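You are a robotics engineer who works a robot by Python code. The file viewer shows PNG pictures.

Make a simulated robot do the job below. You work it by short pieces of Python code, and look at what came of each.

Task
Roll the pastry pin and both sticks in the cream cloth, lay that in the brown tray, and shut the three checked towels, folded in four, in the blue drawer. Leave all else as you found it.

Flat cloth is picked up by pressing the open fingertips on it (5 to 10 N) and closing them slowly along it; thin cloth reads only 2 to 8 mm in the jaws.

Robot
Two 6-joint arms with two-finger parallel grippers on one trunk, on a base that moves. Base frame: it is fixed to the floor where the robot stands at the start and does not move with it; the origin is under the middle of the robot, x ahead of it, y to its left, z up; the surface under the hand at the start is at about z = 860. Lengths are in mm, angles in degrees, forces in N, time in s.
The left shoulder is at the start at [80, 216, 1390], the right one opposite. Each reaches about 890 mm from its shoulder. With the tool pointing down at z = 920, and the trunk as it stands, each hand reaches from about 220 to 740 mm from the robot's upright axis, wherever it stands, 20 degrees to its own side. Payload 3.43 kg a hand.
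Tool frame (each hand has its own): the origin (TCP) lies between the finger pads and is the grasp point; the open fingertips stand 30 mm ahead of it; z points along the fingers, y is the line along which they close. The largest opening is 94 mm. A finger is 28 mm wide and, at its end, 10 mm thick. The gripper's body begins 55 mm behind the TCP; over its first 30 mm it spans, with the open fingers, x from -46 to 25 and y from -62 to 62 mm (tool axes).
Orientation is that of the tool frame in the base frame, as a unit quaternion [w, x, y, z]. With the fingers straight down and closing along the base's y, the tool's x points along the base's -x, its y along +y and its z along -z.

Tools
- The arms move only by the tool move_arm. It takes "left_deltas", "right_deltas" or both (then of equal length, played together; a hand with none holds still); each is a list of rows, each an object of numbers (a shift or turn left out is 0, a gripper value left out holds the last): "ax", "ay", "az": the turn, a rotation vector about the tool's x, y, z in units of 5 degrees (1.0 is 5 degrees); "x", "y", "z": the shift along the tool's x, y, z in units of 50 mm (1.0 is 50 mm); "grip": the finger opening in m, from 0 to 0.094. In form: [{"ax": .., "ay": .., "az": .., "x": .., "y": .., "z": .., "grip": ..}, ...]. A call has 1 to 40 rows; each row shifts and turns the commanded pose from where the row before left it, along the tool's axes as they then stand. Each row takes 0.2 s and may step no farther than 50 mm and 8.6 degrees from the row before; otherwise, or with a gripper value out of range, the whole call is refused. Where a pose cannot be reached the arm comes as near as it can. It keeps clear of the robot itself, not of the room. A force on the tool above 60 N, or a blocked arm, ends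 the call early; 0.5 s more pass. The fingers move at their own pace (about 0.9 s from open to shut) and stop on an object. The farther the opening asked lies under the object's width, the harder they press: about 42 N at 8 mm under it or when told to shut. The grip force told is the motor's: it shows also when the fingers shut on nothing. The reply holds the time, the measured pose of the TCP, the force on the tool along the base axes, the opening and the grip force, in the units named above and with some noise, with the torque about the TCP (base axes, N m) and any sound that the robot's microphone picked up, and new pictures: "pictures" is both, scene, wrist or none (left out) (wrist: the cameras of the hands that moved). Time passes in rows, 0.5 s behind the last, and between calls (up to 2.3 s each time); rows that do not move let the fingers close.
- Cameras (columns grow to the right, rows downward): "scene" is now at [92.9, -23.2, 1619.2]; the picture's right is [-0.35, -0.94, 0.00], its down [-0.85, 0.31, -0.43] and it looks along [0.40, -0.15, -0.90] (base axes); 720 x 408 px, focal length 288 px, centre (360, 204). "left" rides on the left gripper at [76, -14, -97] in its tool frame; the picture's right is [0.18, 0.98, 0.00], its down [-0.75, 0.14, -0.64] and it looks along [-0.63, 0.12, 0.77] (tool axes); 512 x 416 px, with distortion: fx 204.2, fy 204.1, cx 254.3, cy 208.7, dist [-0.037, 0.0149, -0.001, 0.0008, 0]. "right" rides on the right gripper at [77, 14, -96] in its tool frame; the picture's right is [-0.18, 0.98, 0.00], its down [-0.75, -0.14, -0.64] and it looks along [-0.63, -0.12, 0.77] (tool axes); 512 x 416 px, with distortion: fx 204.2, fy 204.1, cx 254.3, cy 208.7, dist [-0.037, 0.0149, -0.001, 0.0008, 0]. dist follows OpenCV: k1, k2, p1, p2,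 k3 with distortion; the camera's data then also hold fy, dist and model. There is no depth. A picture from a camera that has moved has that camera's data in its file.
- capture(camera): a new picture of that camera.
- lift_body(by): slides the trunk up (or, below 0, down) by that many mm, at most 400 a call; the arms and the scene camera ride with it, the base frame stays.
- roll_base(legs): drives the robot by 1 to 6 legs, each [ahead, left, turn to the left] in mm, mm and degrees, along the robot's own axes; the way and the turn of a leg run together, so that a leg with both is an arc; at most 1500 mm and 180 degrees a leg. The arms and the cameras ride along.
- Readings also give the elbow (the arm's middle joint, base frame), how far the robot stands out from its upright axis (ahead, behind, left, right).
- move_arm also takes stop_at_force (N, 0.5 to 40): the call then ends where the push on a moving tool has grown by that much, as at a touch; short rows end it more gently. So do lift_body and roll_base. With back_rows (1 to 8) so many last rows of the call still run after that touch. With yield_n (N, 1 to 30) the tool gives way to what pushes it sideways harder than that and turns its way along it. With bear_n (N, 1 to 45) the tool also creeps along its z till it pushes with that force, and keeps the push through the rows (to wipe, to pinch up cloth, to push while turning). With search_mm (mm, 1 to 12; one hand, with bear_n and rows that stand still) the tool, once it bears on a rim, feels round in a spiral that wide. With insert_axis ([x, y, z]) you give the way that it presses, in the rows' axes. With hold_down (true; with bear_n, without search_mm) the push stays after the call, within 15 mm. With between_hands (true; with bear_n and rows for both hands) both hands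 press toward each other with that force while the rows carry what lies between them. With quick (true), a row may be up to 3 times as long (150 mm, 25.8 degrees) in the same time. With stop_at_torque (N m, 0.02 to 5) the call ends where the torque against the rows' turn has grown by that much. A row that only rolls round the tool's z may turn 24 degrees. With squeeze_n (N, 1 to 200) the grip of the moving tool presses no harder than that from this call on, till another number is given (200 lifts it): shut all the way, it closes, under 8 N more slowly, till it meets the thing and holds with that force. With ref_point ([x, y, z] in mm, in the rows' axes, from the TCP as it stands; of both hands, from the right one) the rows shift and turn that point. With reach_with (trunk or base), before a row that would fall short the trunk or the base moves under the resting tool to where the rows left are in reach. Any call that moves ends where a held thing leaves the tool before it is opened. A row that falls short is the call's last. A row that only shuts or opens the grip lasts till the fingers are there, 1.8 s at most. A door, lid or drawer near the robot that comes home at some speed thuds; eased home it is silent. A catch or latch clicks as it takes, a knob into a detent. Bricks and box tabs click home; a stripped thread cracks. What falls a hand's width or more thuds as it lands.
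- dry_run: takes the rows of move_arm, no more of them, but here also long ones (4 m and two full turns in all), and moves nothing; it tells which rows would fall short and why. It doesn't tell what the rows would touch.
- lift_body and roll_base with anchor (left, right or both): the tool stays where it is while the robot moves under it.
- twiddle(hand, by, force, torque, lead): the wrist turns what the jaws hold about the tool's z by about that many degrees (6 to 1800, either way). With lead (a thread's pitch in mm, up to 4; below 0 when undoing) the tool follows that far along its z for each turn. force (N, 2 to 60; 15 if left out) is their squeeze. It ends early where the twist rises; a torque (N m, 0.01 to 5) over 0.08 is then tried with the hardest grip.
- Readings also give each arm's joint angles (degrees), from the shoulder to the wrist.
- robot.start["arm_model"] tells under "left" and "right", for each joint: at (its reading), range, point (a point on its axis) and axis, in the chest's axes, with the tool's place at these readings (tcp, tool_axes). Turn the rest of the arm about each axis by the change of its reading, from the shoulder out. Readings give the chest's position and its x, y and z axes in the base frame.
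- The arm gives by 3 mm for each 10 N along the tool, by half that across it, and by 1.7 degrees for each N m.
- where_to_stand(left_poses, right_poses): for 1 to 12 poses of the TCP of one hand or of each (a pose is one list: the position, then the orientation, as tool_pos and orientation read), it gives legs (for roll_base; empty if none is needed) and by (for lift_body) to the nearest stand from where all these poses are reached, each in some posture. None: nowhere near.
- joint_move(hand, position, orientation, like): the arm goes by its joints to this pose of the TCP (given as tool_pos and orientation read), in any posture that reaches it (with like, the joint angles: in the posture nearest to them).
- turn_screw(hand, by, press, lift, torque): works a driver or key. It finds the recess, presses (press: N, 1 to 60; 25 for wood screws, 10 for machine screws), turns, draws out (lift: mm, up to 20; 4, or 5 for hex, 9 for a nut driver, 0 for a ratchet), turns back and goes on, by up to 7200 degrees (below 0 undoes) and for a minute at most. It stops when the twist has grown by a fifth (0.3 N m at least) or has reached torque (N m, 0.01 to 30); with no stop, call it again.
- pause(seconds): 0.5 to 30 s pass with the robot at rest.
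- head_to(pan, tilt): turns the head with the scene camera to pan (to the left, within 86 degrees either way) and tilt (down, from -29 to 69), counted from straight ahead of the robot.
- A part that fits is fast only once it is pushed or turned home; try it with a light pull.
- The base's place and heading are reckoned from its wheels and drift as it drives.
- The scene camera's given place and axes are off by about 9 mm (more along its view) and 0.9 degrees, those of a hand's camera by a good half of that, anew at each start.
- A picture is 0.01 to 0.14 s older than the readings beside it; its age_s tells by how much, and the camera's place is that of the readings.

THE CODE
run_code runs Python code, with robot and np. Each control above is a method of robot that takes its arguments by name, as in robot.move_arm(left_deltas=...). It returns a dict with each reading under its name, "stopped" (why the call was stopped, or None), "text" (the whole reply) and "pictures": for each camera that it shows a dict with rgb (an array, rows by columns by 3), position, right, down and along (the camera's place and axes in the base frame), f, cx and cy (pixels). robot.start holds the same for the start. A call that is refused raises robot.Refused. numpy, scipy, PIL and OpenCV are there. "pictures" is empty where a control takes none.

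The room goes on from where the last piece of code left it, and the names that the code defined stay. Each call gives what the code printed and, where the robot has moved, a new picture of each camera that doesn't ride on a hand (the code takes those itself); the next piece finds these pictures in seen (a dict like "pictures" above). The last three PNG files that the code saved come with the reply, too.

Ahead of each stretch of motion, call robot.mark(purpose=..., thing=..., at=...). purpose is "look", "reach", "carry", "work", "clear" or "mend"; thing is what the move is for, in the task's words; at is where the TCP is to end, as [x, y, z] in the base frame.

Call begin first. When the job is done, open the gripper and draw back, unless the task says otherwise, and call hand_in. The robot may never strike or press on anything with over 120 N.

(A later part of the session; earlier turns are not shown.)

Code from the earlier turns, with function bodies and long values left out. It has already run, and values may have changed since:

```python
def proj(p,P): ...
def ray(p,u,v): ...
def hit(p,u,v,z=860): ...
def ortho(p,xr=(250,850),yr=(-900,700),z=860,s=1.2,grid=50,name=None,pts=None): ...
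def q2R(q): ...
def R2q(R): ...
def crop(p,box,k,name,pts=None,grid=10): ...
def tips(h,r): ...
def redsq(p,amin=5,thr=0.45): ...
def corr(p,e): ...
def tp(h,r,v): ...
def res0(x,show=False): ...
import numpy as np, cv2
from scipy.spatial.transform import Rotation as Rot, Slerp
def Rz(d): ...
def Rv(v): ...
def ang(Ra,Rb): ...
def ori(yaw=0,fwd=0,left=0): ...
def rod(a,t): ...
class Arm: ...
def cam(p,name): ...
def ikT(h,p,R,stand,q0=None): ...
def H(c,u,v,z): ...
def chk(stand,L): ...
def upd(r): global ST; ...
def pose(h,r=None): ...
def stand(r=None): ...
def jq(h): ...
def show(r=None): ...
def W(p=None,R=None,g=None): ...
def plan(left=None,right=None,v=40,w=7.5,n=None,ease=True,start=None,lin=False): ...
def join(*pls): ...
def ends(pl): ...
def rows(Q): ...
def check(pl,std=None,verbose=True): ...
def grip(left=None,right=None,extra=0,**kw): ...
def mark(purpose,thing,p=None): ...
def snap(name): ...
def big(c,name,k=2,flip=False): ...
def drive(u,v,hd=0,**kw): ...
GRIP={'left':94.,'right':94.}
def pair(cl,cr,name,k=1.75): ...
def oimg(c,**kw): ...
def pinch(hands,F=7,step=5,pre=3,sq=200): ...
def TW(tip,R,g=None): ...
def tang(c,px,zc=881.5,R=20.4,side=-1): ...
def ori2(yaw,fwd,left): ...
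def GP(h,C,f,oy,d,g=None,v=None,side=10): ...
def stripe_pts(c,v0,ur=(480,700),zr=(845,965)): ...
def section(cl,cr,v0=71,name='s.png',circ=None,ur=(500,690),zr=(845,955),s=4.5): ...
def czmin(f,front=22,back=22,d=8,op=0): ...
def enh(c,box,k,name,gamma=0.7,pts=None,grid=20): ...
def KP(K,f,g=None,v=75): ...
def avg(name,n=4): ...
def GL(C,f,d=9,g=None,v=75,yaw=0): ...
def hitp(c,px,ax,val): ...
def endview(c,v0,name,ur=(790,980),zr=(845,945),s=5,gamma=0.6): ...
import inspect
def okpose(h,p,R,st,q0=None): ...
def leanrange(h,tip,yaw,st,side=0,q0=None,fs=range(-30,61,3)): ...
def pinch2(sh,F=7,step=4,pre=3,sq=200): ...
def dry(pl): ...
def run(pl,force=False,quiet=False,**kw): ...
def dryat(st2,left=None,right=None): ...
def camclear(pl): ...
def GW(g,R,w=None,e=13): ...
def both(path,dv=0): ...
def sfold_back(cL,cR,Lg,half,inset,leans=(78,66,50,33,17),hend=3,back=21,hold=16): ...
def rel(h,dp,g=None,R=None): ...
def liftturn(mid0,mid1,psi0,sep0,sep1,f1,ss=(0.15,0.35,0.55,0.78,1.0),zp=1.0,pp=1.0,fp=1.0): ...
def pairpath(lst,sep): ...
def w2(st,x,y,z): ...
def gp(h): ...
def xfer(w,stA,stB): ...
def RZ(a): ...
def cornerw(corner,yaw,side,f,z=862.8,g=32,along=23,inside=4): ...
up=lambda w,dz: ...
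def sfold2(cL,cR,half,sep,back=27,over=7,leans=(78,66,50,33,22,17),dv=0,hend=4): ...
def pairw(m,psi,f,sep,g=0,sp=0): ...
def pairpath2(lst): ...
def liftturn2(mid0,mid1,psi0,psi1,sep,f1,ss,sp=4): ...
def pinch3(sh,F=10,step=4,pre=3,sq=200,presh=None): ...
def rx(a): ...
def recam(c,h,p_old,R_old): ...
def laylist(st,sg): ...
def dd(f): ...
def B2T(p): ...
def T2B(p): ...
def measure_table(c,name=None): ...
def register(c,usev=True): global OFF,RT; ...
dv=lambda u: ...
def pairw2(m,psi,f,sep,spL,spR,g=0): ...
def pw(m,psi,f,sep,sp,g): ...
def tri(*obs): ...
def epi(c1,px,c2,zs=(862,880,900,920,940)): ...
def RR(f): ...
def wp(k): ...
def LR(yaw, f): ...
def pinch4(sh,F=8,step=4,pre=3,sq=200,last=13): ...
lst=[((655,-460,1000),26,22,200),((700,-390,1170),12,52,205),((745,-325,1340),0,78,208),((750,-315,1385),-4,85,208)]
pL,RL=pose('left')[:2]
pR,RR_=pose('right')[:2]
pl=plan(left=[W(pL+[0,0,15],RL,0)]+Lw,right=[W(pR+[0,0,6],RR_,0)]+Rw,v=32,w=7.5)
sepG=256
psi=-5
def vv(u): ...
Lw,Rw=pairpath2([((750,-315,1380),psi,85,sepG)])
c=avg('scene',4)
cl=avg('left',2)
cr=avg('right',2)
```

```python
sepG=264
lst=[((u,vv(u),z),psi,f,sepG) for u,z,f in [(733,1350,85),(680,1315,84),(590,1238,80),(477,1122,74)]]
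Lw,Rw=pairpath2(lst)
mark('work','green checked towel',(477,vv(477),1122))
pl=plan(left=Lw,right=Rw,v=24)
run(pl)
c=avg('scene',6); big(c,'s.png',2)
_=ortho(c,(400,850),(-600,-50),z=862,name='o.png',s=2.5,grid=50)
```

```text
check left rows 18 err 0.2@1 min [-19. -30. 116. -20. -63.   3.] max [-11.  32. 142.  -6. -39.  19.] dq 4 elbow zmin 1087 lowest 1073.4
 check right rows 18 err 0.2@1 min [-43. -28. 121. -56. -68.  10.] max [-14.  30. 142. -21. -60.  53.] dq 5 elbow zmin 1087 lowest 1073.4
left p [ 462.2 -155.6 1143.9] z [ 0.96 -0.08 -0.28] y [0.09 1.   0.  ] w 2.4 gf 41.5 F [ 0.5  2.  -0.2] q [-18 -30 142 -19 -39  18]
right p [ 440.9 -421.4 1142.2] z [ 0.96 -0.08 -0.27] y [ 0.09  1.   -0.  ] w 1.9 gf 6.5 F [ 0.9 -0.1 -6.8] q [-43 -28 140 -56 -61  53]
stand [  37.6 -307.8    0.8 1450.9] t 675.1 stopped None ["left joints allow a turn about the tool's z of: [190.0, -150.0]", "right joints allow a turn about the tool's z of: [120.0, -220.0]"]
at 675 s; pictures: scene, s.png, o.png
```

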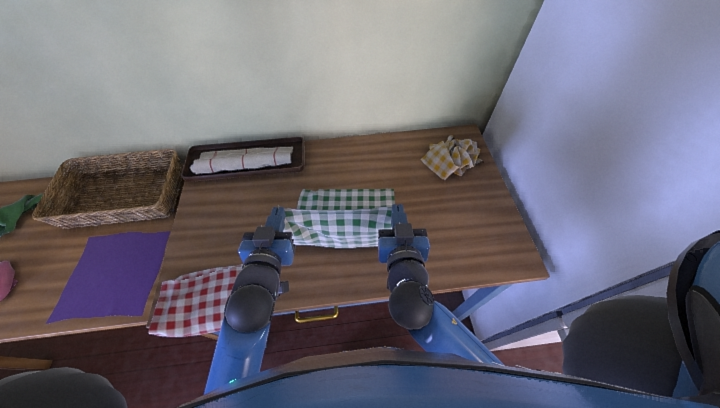

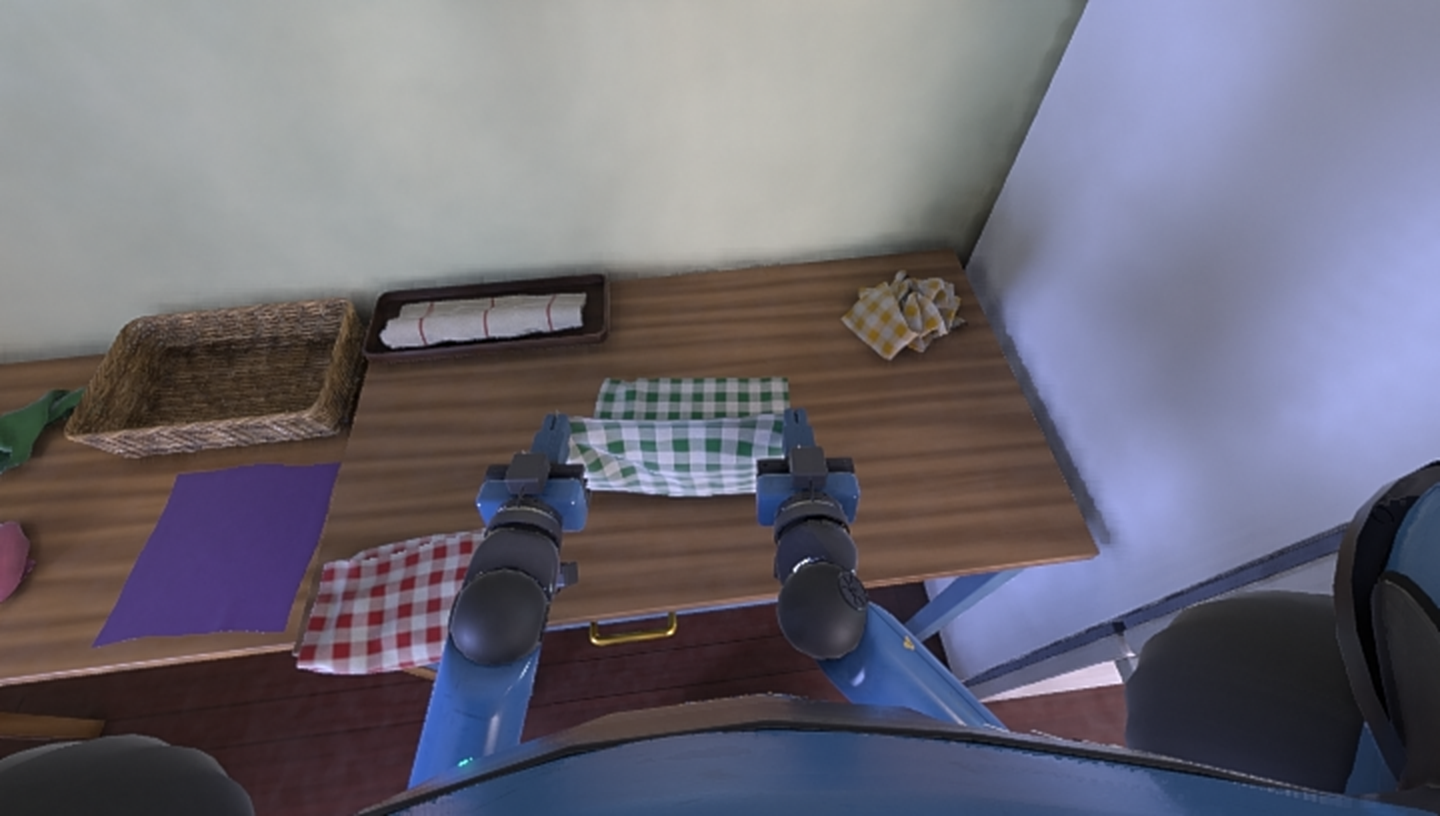

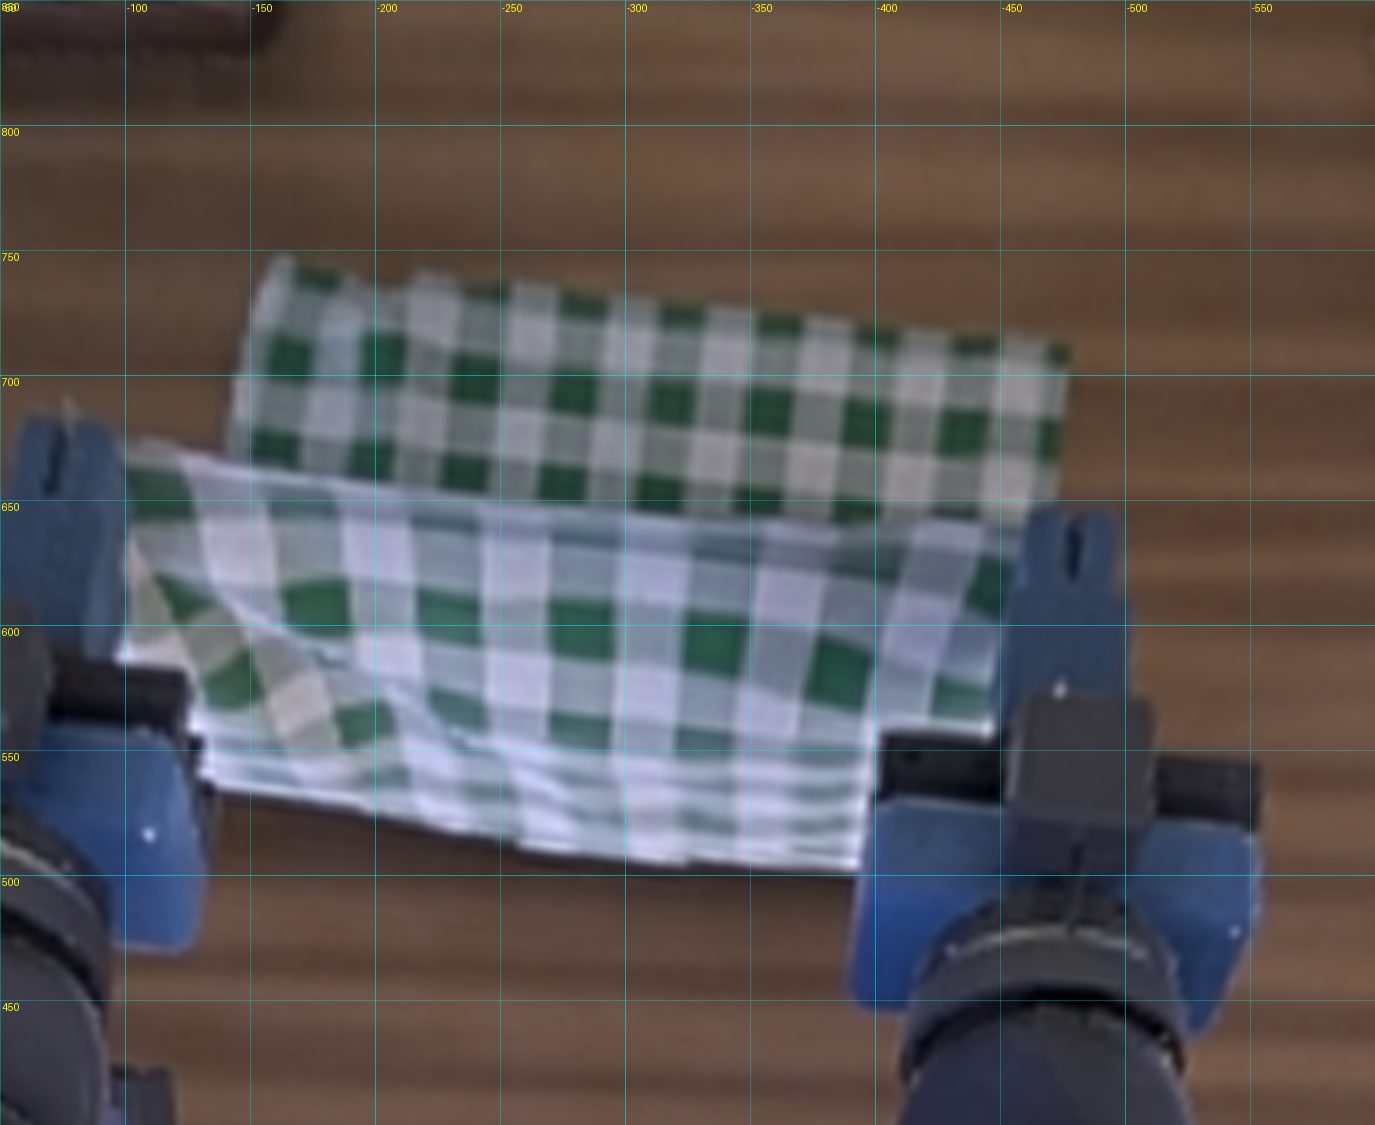

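```python
lst,e2,d2=sfold2((747,-152),(713,-479),247,sepG,dv=-5,back=23,over=5,leans=(74,64,50,33,22,17))
for l in lst: print(np.round(l[0]),round(l[1],1),l[2])
Lw,Rw=pairpath2(lst[1:])
mark('work','green checked towel',lst[-1][0])
pl=plan(left=Lw,right=Rw,v=22); print(camclear(pl))
run(pl)
c=avg('scene',6)
_=ortho(c,(400,850),(-600,-50),z=862,name='o.png',s=2.5,grid=50)
cl=avg('left',2); cr=avg('right',2); pair(cl,cr,'p.png')
```

```text
[ 484. -295. 1099.] -5.9 74
[ 540. -301. 1042.] -5.9 64
[ 595. -307.  984.] -5.9 50
[ 651. -312.  926.] -5.9 33
[ 712. -319.  881.] -5.9 22
[ 707. -318.  865.] -5.9 17
108.03128660977302
 check left rows 19 err 0.1@1 min [-18. -30.  42. -19. -68.   4.] max [-10.  38. 142.  -1. -39.  18.] dq 10 elbow zmin 1087 lowest 865.0
 check right rows 19 err 0.1@1 min [-43. -28.  57. -56. -71.  16.] max [ -8.  29. 140.  -5. -55.  53.] dq 8 elbow zmin 1087 lowest 865.0
left p [ 723.8 -187.3  897.1] z [ 0.29 -0.03 -0.96] y [0.11 0.99 0.  ] w 2.4 gf 42.0 F [-0.8  1.3  2.6] q [-10  38  42  -1 -63   3]
right p [ 697.3 -449.6  897.4] z [ 0.29 -0.03 -0.96] y [0.1  0.99 0.  ] w 1.9 gf 7.1 F [0.9 1.9 0.2] q [ -8  29  57  -4 -70  16]
stand [  37.4 -307.8    0.8 1450.9] t 679.8 stopped None ["left joints allow a turn about the tool's z of: [170.0, -160.0]", "right joints allow a turn about the tool's z of: [150.0, -180.0]"]
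at 680 s; pictures: scene, o.png, p.png
```

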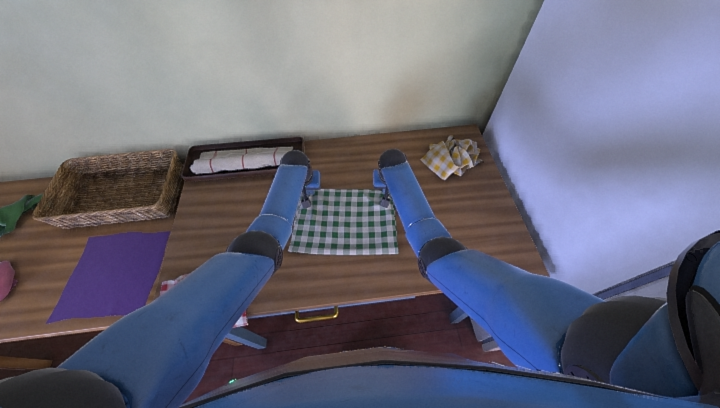

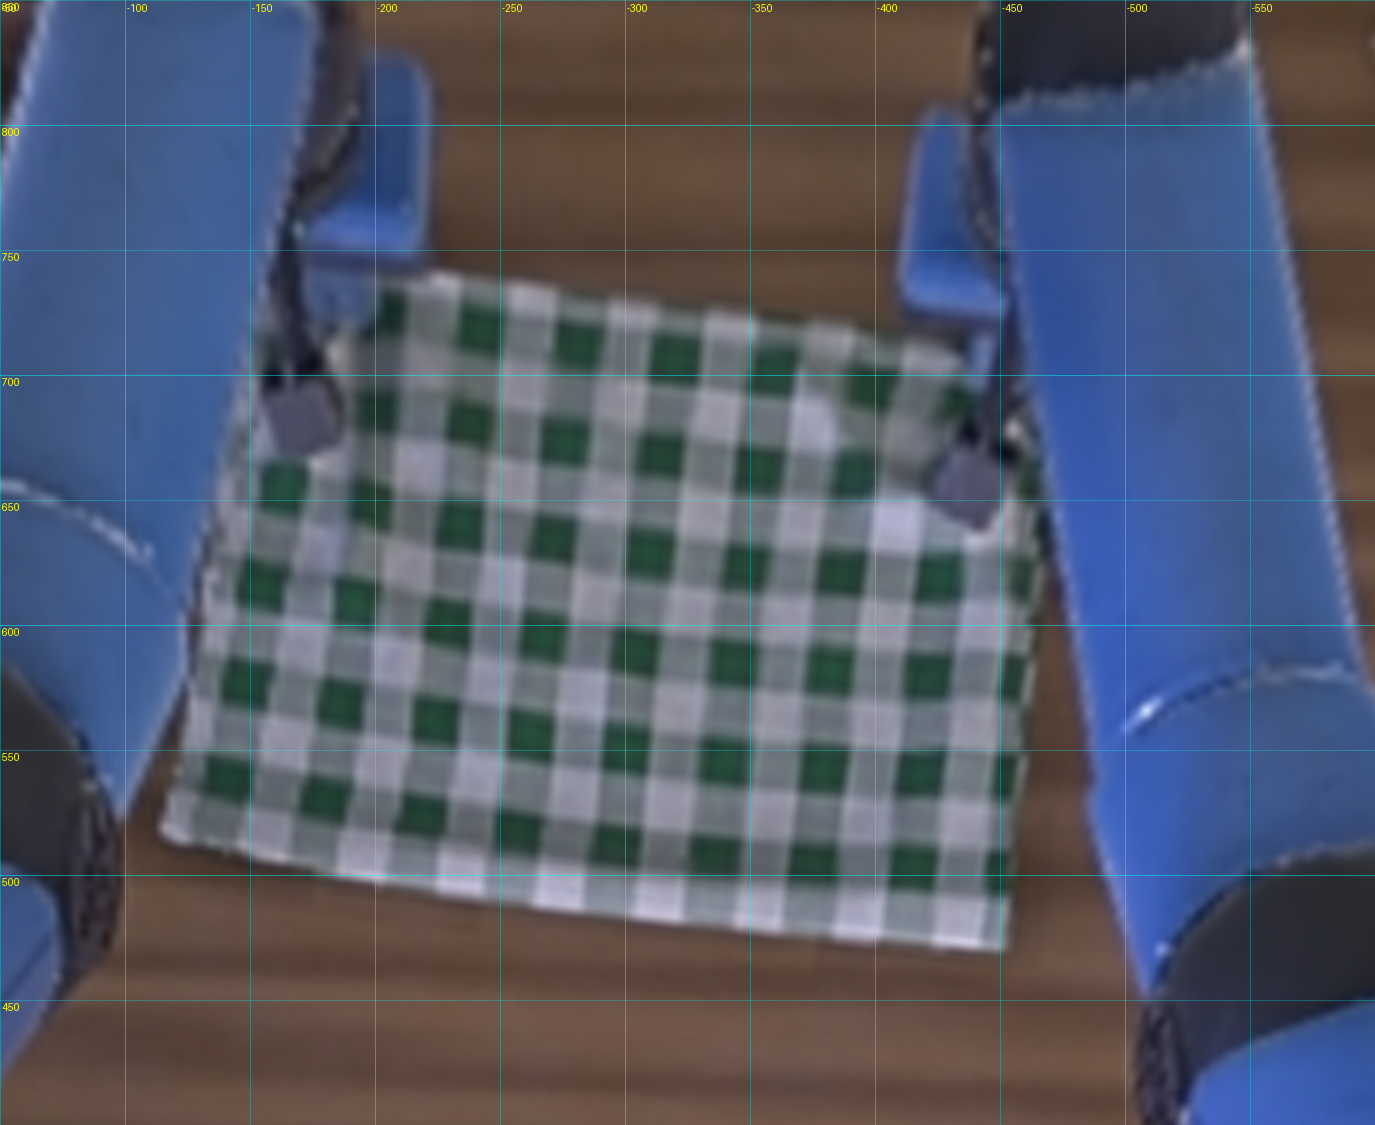

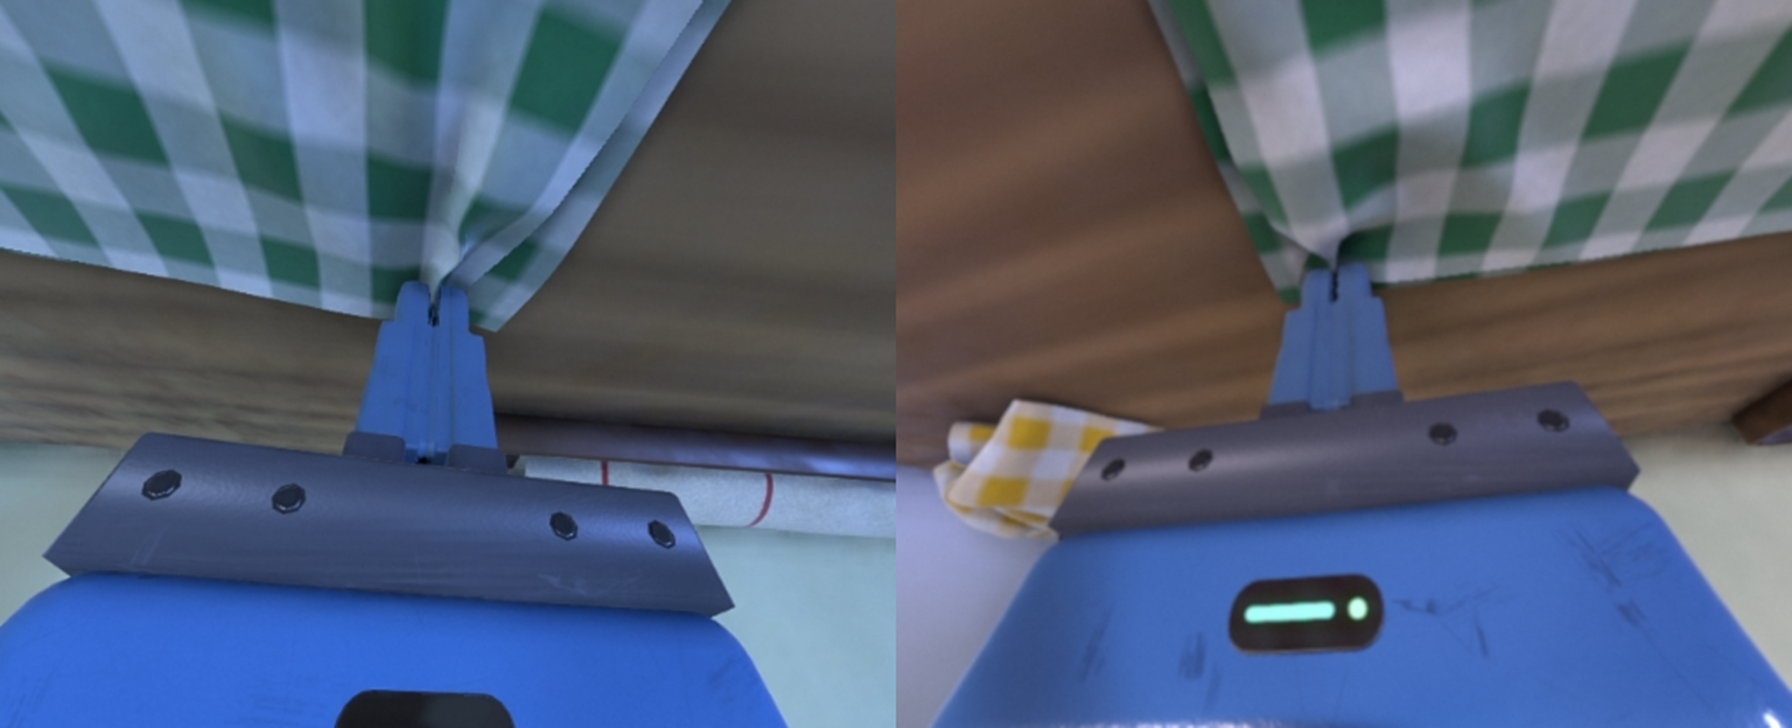

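```python
mark('clear','green checked towel',(710,-318,950))
e3=np.array([e2[0],e2[1],0])
L=[rel('left',(0,0,-2),0),rel('left',13*e3+[0,0,-2],36),rel('left',13*e3+[0,0,0],36),rel('left',15*e3+[-8,0,55],40)]
Rw=[rel('right',(0,0,-2),0),rel('right',-13*e3+[0,0,-2],36),rel('right',-13*e3+[0,0,0],36),rel('right',-15*e3+[-8,0,55],40)]
def rawrows(h,ws):
    return rows([(*pose(h)[:2],GRIP[h])]+[(w[0],w[1],w[2]) for w in ws])
def seq(h,ws,reps):
    """explicit rows: each leg cut in reps[i] equal rows"""
    p0,R0_=pose(h)[:2]; g0=GRIP[h]; Q=[(p0,R0_,g0)]
    for w,n in zip(ws,reps):
        rv=Rot.from_matrix(R0_.T@w[1]).as_rotvec()
        for i in range(1,n+1):
            k=i/n; Q.append((p0+(np.array(w[0])-p0)*k,R0_@Rot.from_rotvec(rv*k).as_matrix(),g0+(w[2]-g0)*k))
        p0,R0_,g0=np.array(w[0],float),w[1],w[2]
    return Q
pl={'left':seq('left',L,[1,3,2,3]),'right':seq('right',Rw,[1,3,2,3])}
print(pl['left'][2]); print(rows(pl['left'])[:3])
run(pl)
c=avg('scene',6)
_=ortho(c,(400,850),(-600,-50),z=862,name='o.png',s=2.5,grid=50)
cl=avg('left',2); cr=avg('right',2); pair(cl,cr,'p.png')
```

```text
(array([ 724.29253726, -182.97821522,  895.1       ]), array([[-0.9508381 ,  0.10991493,  0.28952653],
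       [ 0.1063933 ,  0.99393191, -0.02792542],
       [-0.29083907,  0.00425113, -0.95676254]]), 12.0)
[{'x': 0.01163, 'y': -0.00017, 'z': 0.03827}, {'x': 0.00065, 'y': 0.08666, 'z': 0.00019, 'grip': 0.012}, {'x': 0.00065, 'y': 0.08666, 'z': 0.00019, 'grip': 0.024}]
 check left rows 9 err 0.0@1 min [-10.  33.  41.  -1. -76.   2.] max [ -9.  38.  60.  -1. -62.   3.] dq 7 elbow zmin 1168 lowest 862.5
 check right rows 9 err 0.0@1 min [ -8.  26.  56.  -4. -81.  13.] max [ -6.  29.  72.  -4. -69.  16.] dq 5 elbow zmin 1142 lowest 862.8
left p [ 716.7 -172.4  951.3] z [ 0.29 -0.03 -0.96] y [0.11 0.99 0.  ] w 40.1 gf 0.0 F [ 0.8  0.7 -1.7] q [ -9  33  60  -1 -76   2]
right p [ 687.2 -464.9  951.9] z [ 0.29 -0.03 -0.96] y [0.11 0.99 0.  ] w 40.3 gf 0.1 F [ 1.6  2.1 -4. ] q [ -6  26  72  -4 -82  13]
stand [  37.8 -307.8    0.8 1450.9] t 682.2 stopped None ["left joints allow a turn about the tool's z of: [170.0, -170.0]", "right joints allow a turn about the tool's z of: [150.0, -180.0]"]
at 682 s; pictures: scene, o.png, p.png
```

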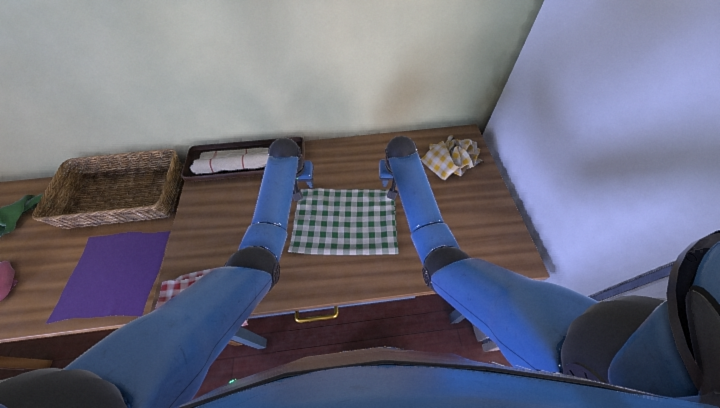

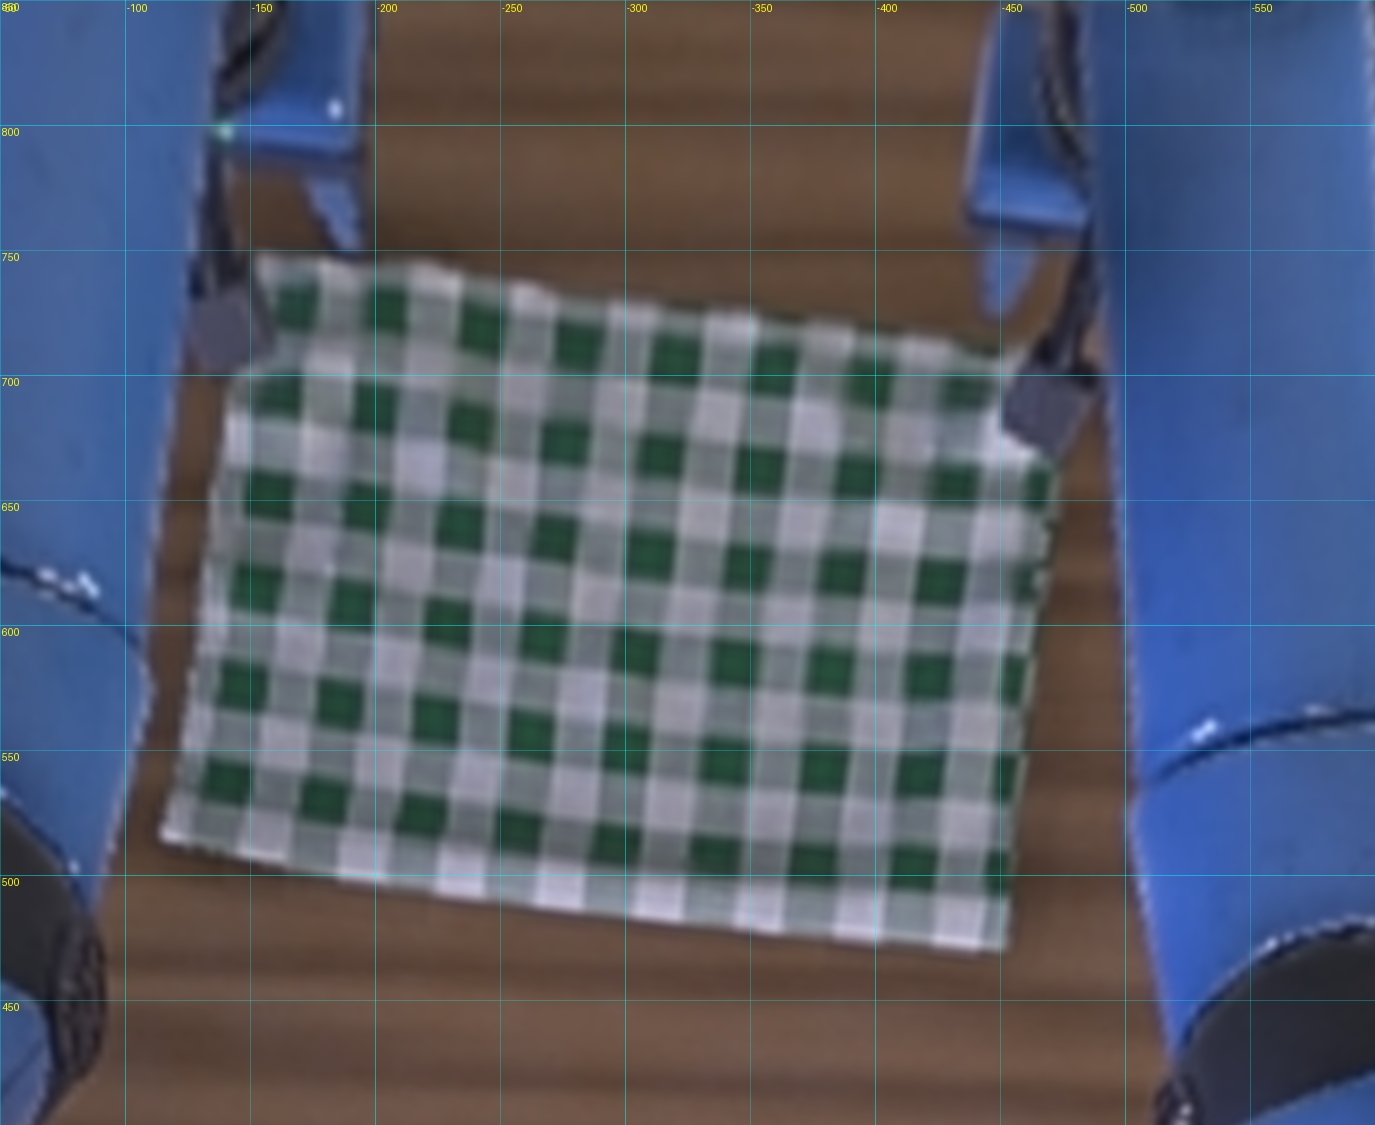

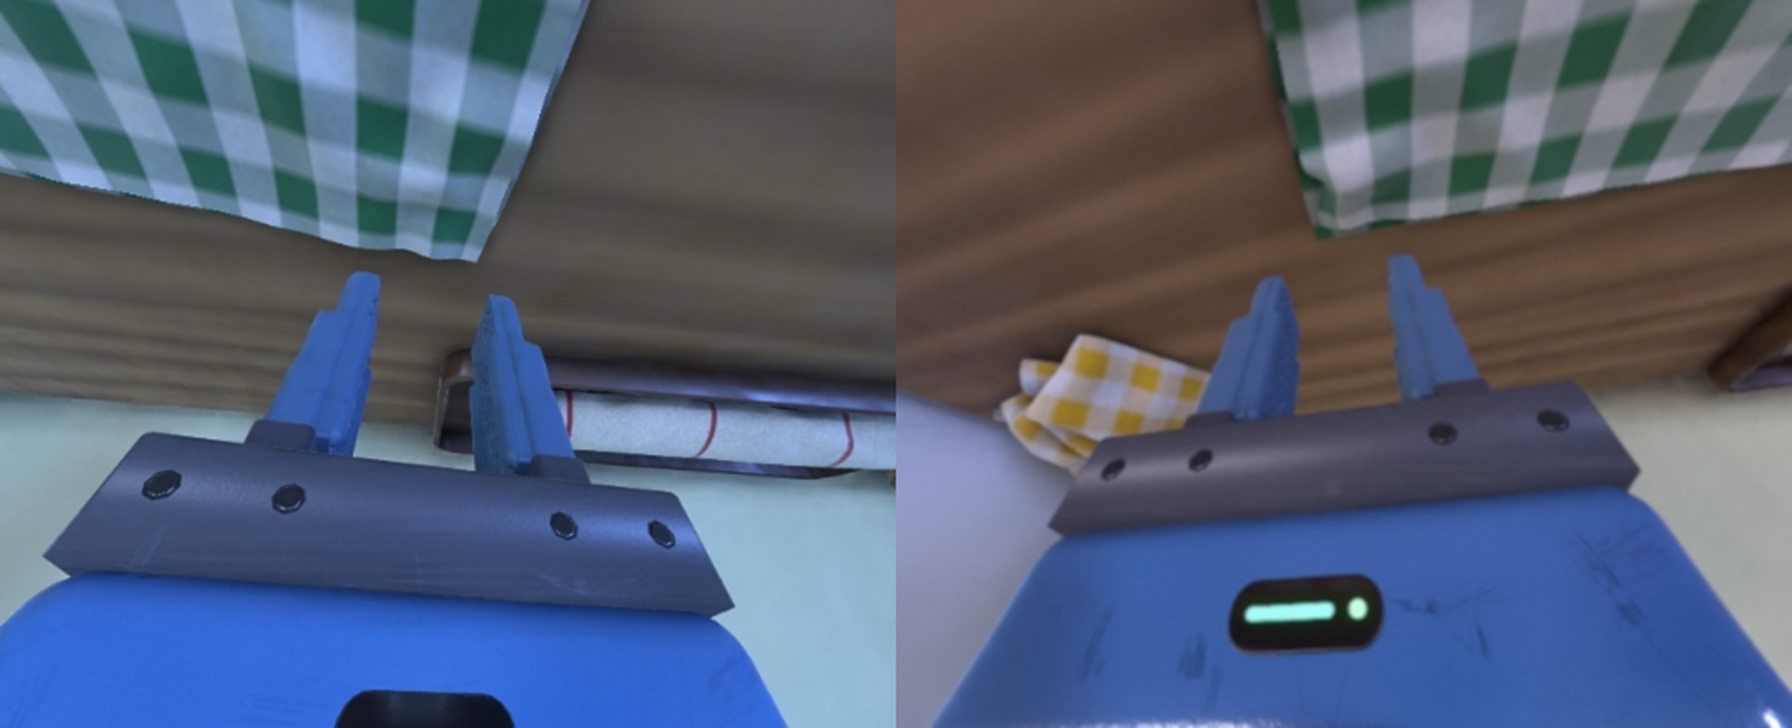

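```python
C=np.array([515,-114.]); Fc=np.array([748,-152.])
e=(C-Fc)/np.linalg.norm(C-Fc); d=np.array([e[1],-e[0]]); yaw2=np.degrees(np.arctan2(d[1],d[0])); print(e,d,yaw2)
R2=RZ(yaw2)@ori(0,0)
pLt=C-43*e-13*d
stA=stand(); stB=(120,-248,0,stA[3])
wLh=TW((pLt[0],pLt[1],935),R2,45); wRh=TW((690,-330,945),R2,47)
mark('reach','green checked towel',(pLt[0],pLt[1],893))
run(plan(left=[xfer(wLh,stA,stB)],right=[xfer(wRh,stA,stB)],v=35,w=8.2),quiet=True)
drive(120,-248,0)
show()
cl=avg('left',4); big(cl,'l.png',2)
c=avg('scene',4)
_=ortho(cl,(460,680),(-260,-60),z=863,name='o.png',s=5,grid=20)
```

```text
[-0.98696036  0.16096349] [0.16096349 0.98696036] 80.73717482530068
left p [ 554.  -134.8  966.9] z [-0. -0. -1.] y [-0.99  0.16  0.  ] w 46.1 gf 0.1 F [ 0.1 -0.3 -0.9] q [ -16    4  107    0 -111   97]
right p [ 688.5 -330.3  975. ] z [ 0.01 -0.   -1.  ] y [-0.99  0.16 -0.01] w 46.3 gf 0.1 F [ 1.1  1.7 -2.3] q [ -15   26   78    0 -103  -65]
stand [ 117.3 -249.2   -0.  1450.9] t 687.3 stopped None []
left p [ 554.  -134.8  966.9] z [-0. -0. -1.] y [-0.99  0.16  0.  ] w 46.1 gf 0.1 F [ 0.1 -0.3 -0.9] q [ -16    4  107    0 -111   97]
right p [ 688.5 -330.3  975. ] z [ 0.01 -0.   -1.  ] y [-0.99  0.16 -0.01] w 46.3 gf 0.1 F [ 1.1  1.7 -2.3] q [ -15   26   78    0 -103  -65]
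stand [ 117.3 -249.2   -0.  1450.9] t 687.3 stopped None []
at 687 s; pictures: scene, l.png, o.png
```

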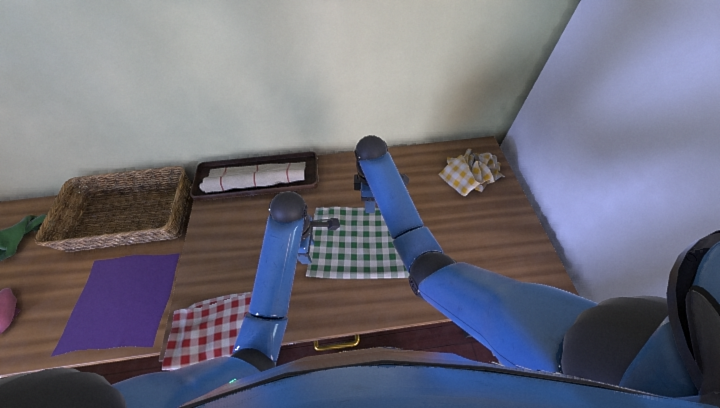

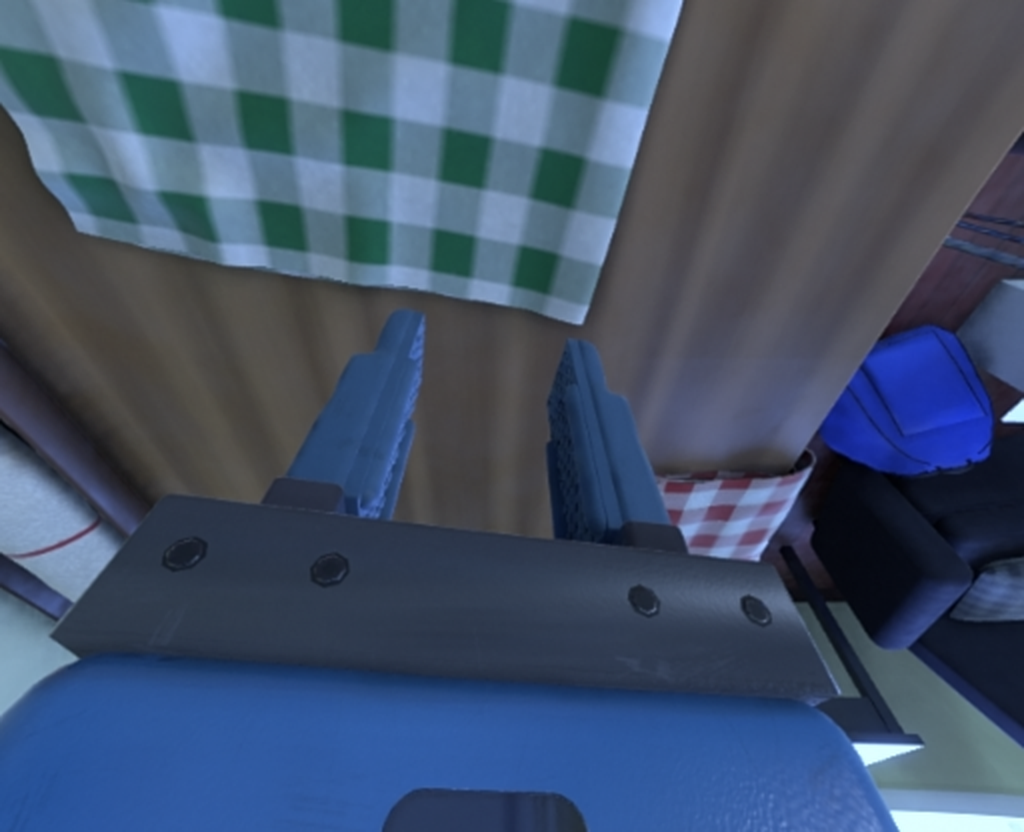

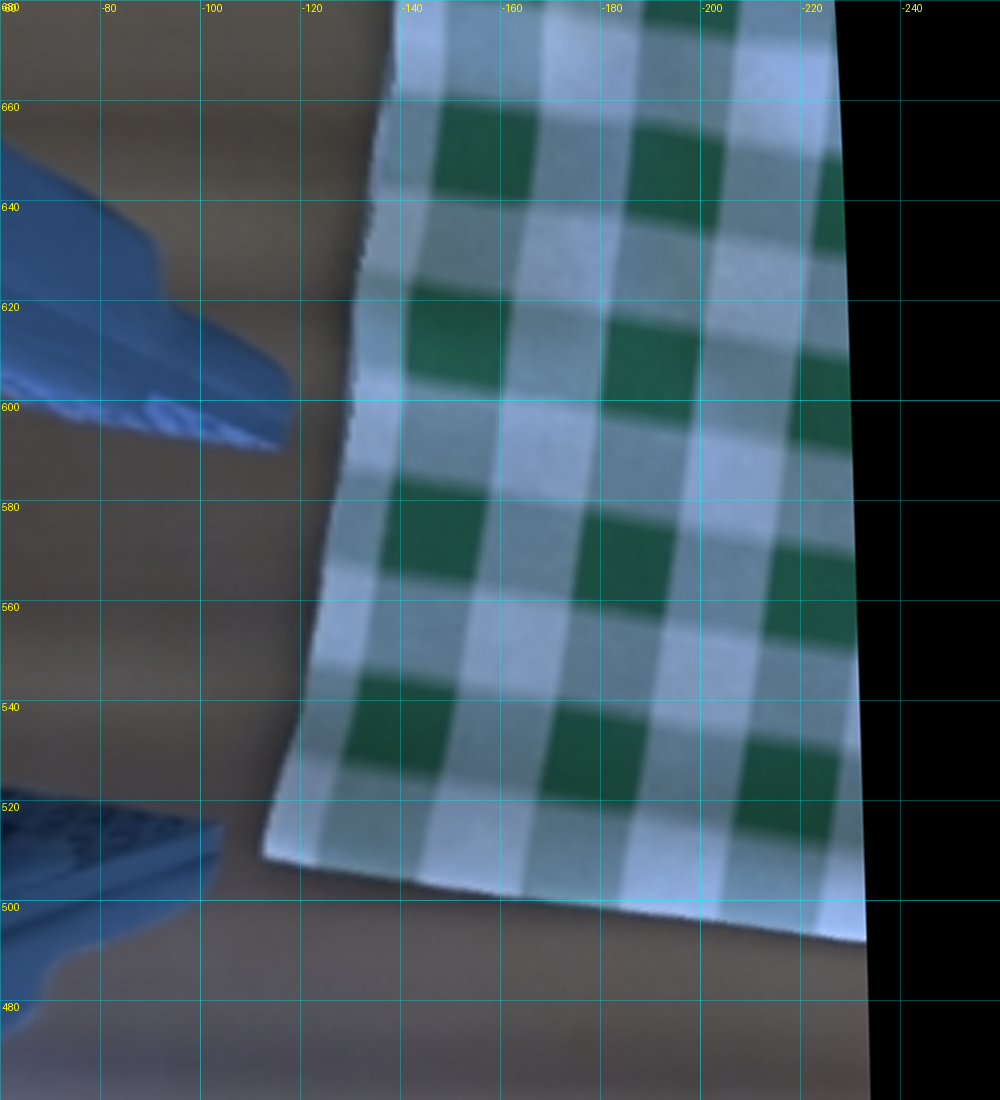

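```python
wL=TW((552,-136,864),R2,45)
run(plan(left=[up(wL,22),wL],v=22),quiet=True)
pinch4({'left':(0,0,0)},F=10)
cl=avg('left',3); cr=avg('right',3); pair(cl,cr,'p.png')
```

```text
left p [ 554.7 -136.   892.2] z [-0. -0. -1.] y [-0.99  0.16 -0.  ] w 9.4 gf 40.0 F [-0.9 -1.  12.5] q [-16   2  96   0 -98  97]
right p [ 690.2 -328.9  974.6] z [ 0.01 -0.01 -1.  ] y [-0.99  0.16 -0.01] w 46.3 gf 0.1 F [ 2.1  0.5 -0.9] q [ -15   26   78    0 -103  -65]
stand [ 119.3 -247.5    0.  1451. ] t 695.2 stopped None ["left joints allow a turn about the tool's z of: [270.0, -70.0]"]
at 695 s; pictures: scene, p.png
```

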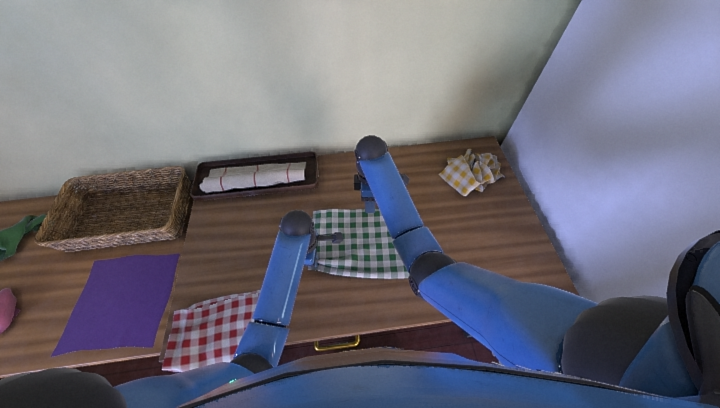

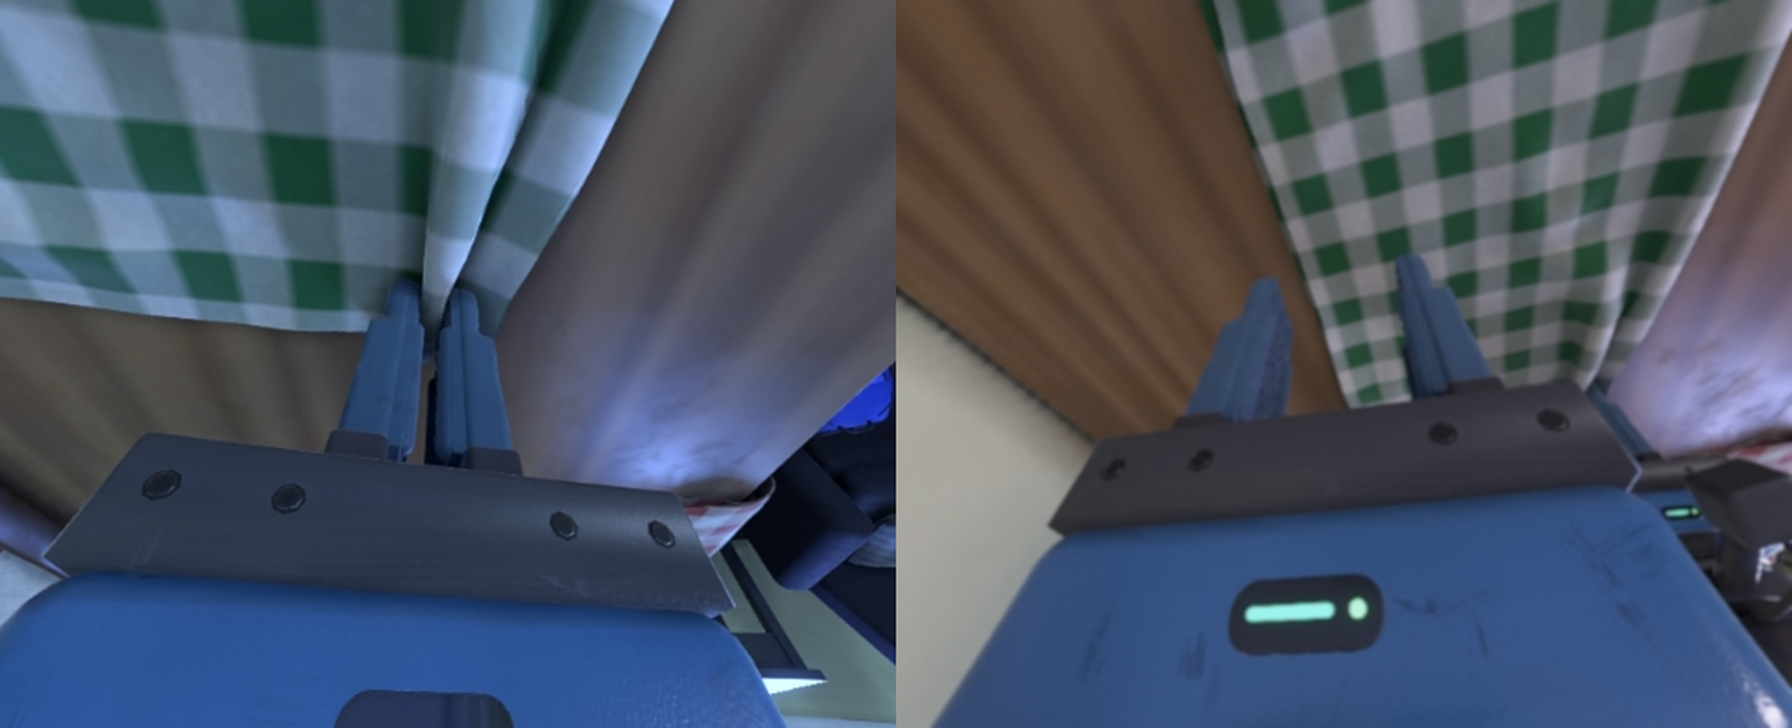

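```python
p,R=pose('left')[:2]; tipL=p+30*R[:,2]; print(tipL)
wLs=TW(tipL+[0,0,4.5],R@rx(16),0); print(np.round(wLs[1][:,2],2))
Fc2=Fc+16*e
pRt=Fc2+40*e-13*d; print(pRt)
mark('reach','green checked towel',(pRt[0],pRt[1],893))
wRh=TW((pRt[0]+4,pRt[1]-2,925),R2,47)
pl=plan(left=[wLs,wLs],right=[TW((700,-260,940),R2,47),wRh],v=25)
run(pl)
cr=avg('right',4); big(cr,'r.png',2)
_=ortho(cr,(560,780),(-280,-80),z=863,name='o.png',s=5,grid=20)
```

```text
[ 554.69733369 -136.11263369  862.20011996]
[ 0.27 -0.05 -0.96]
[ 690.63769439 -155.81652912]
 check left rows 9 err 0.1@4 min [-18.  -8.  96.  -2. -98.  97.] max [-16.   2. 106.   0. -82.  99.] dq 6 elbow zmin 1087 lowest 862.2
 check right rows 9 err 0.2@1 min [ -32.   26.   48.   -0. -103.  -65.] max [-15.  41.  78.   0. -89. -49.] dq 4 elbow zmin 1141 lowest 925.0
left p [ 545.7 -134.7  895. ] z [ 0.27 -0.04 -0.96] y [-0.95  0.15 -0.27] w 9.1 gf 39.1 F [0.  0.  8.6] q [-18  -8 106  -2 -82  99]
right p [ 694.3 -157.7  955.2] z [-0.  0. -1.] y [-0.99  0.16  0.  ] w 46.3 gf 0.1 F [ 0.1  1.7 -1.1] q [-32  41  49   0 -90 -49]
stand [ 119.4 -247.2    0.  1450.9] t 697.5 stopped None ["left joints allow a turn about the tool's z of: [270.0, -70.0]", "right joints allow a turn about the tool's z of: [220.0, -120.0]"]
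at 697 s; pictures: scene, r.png, o.png
```

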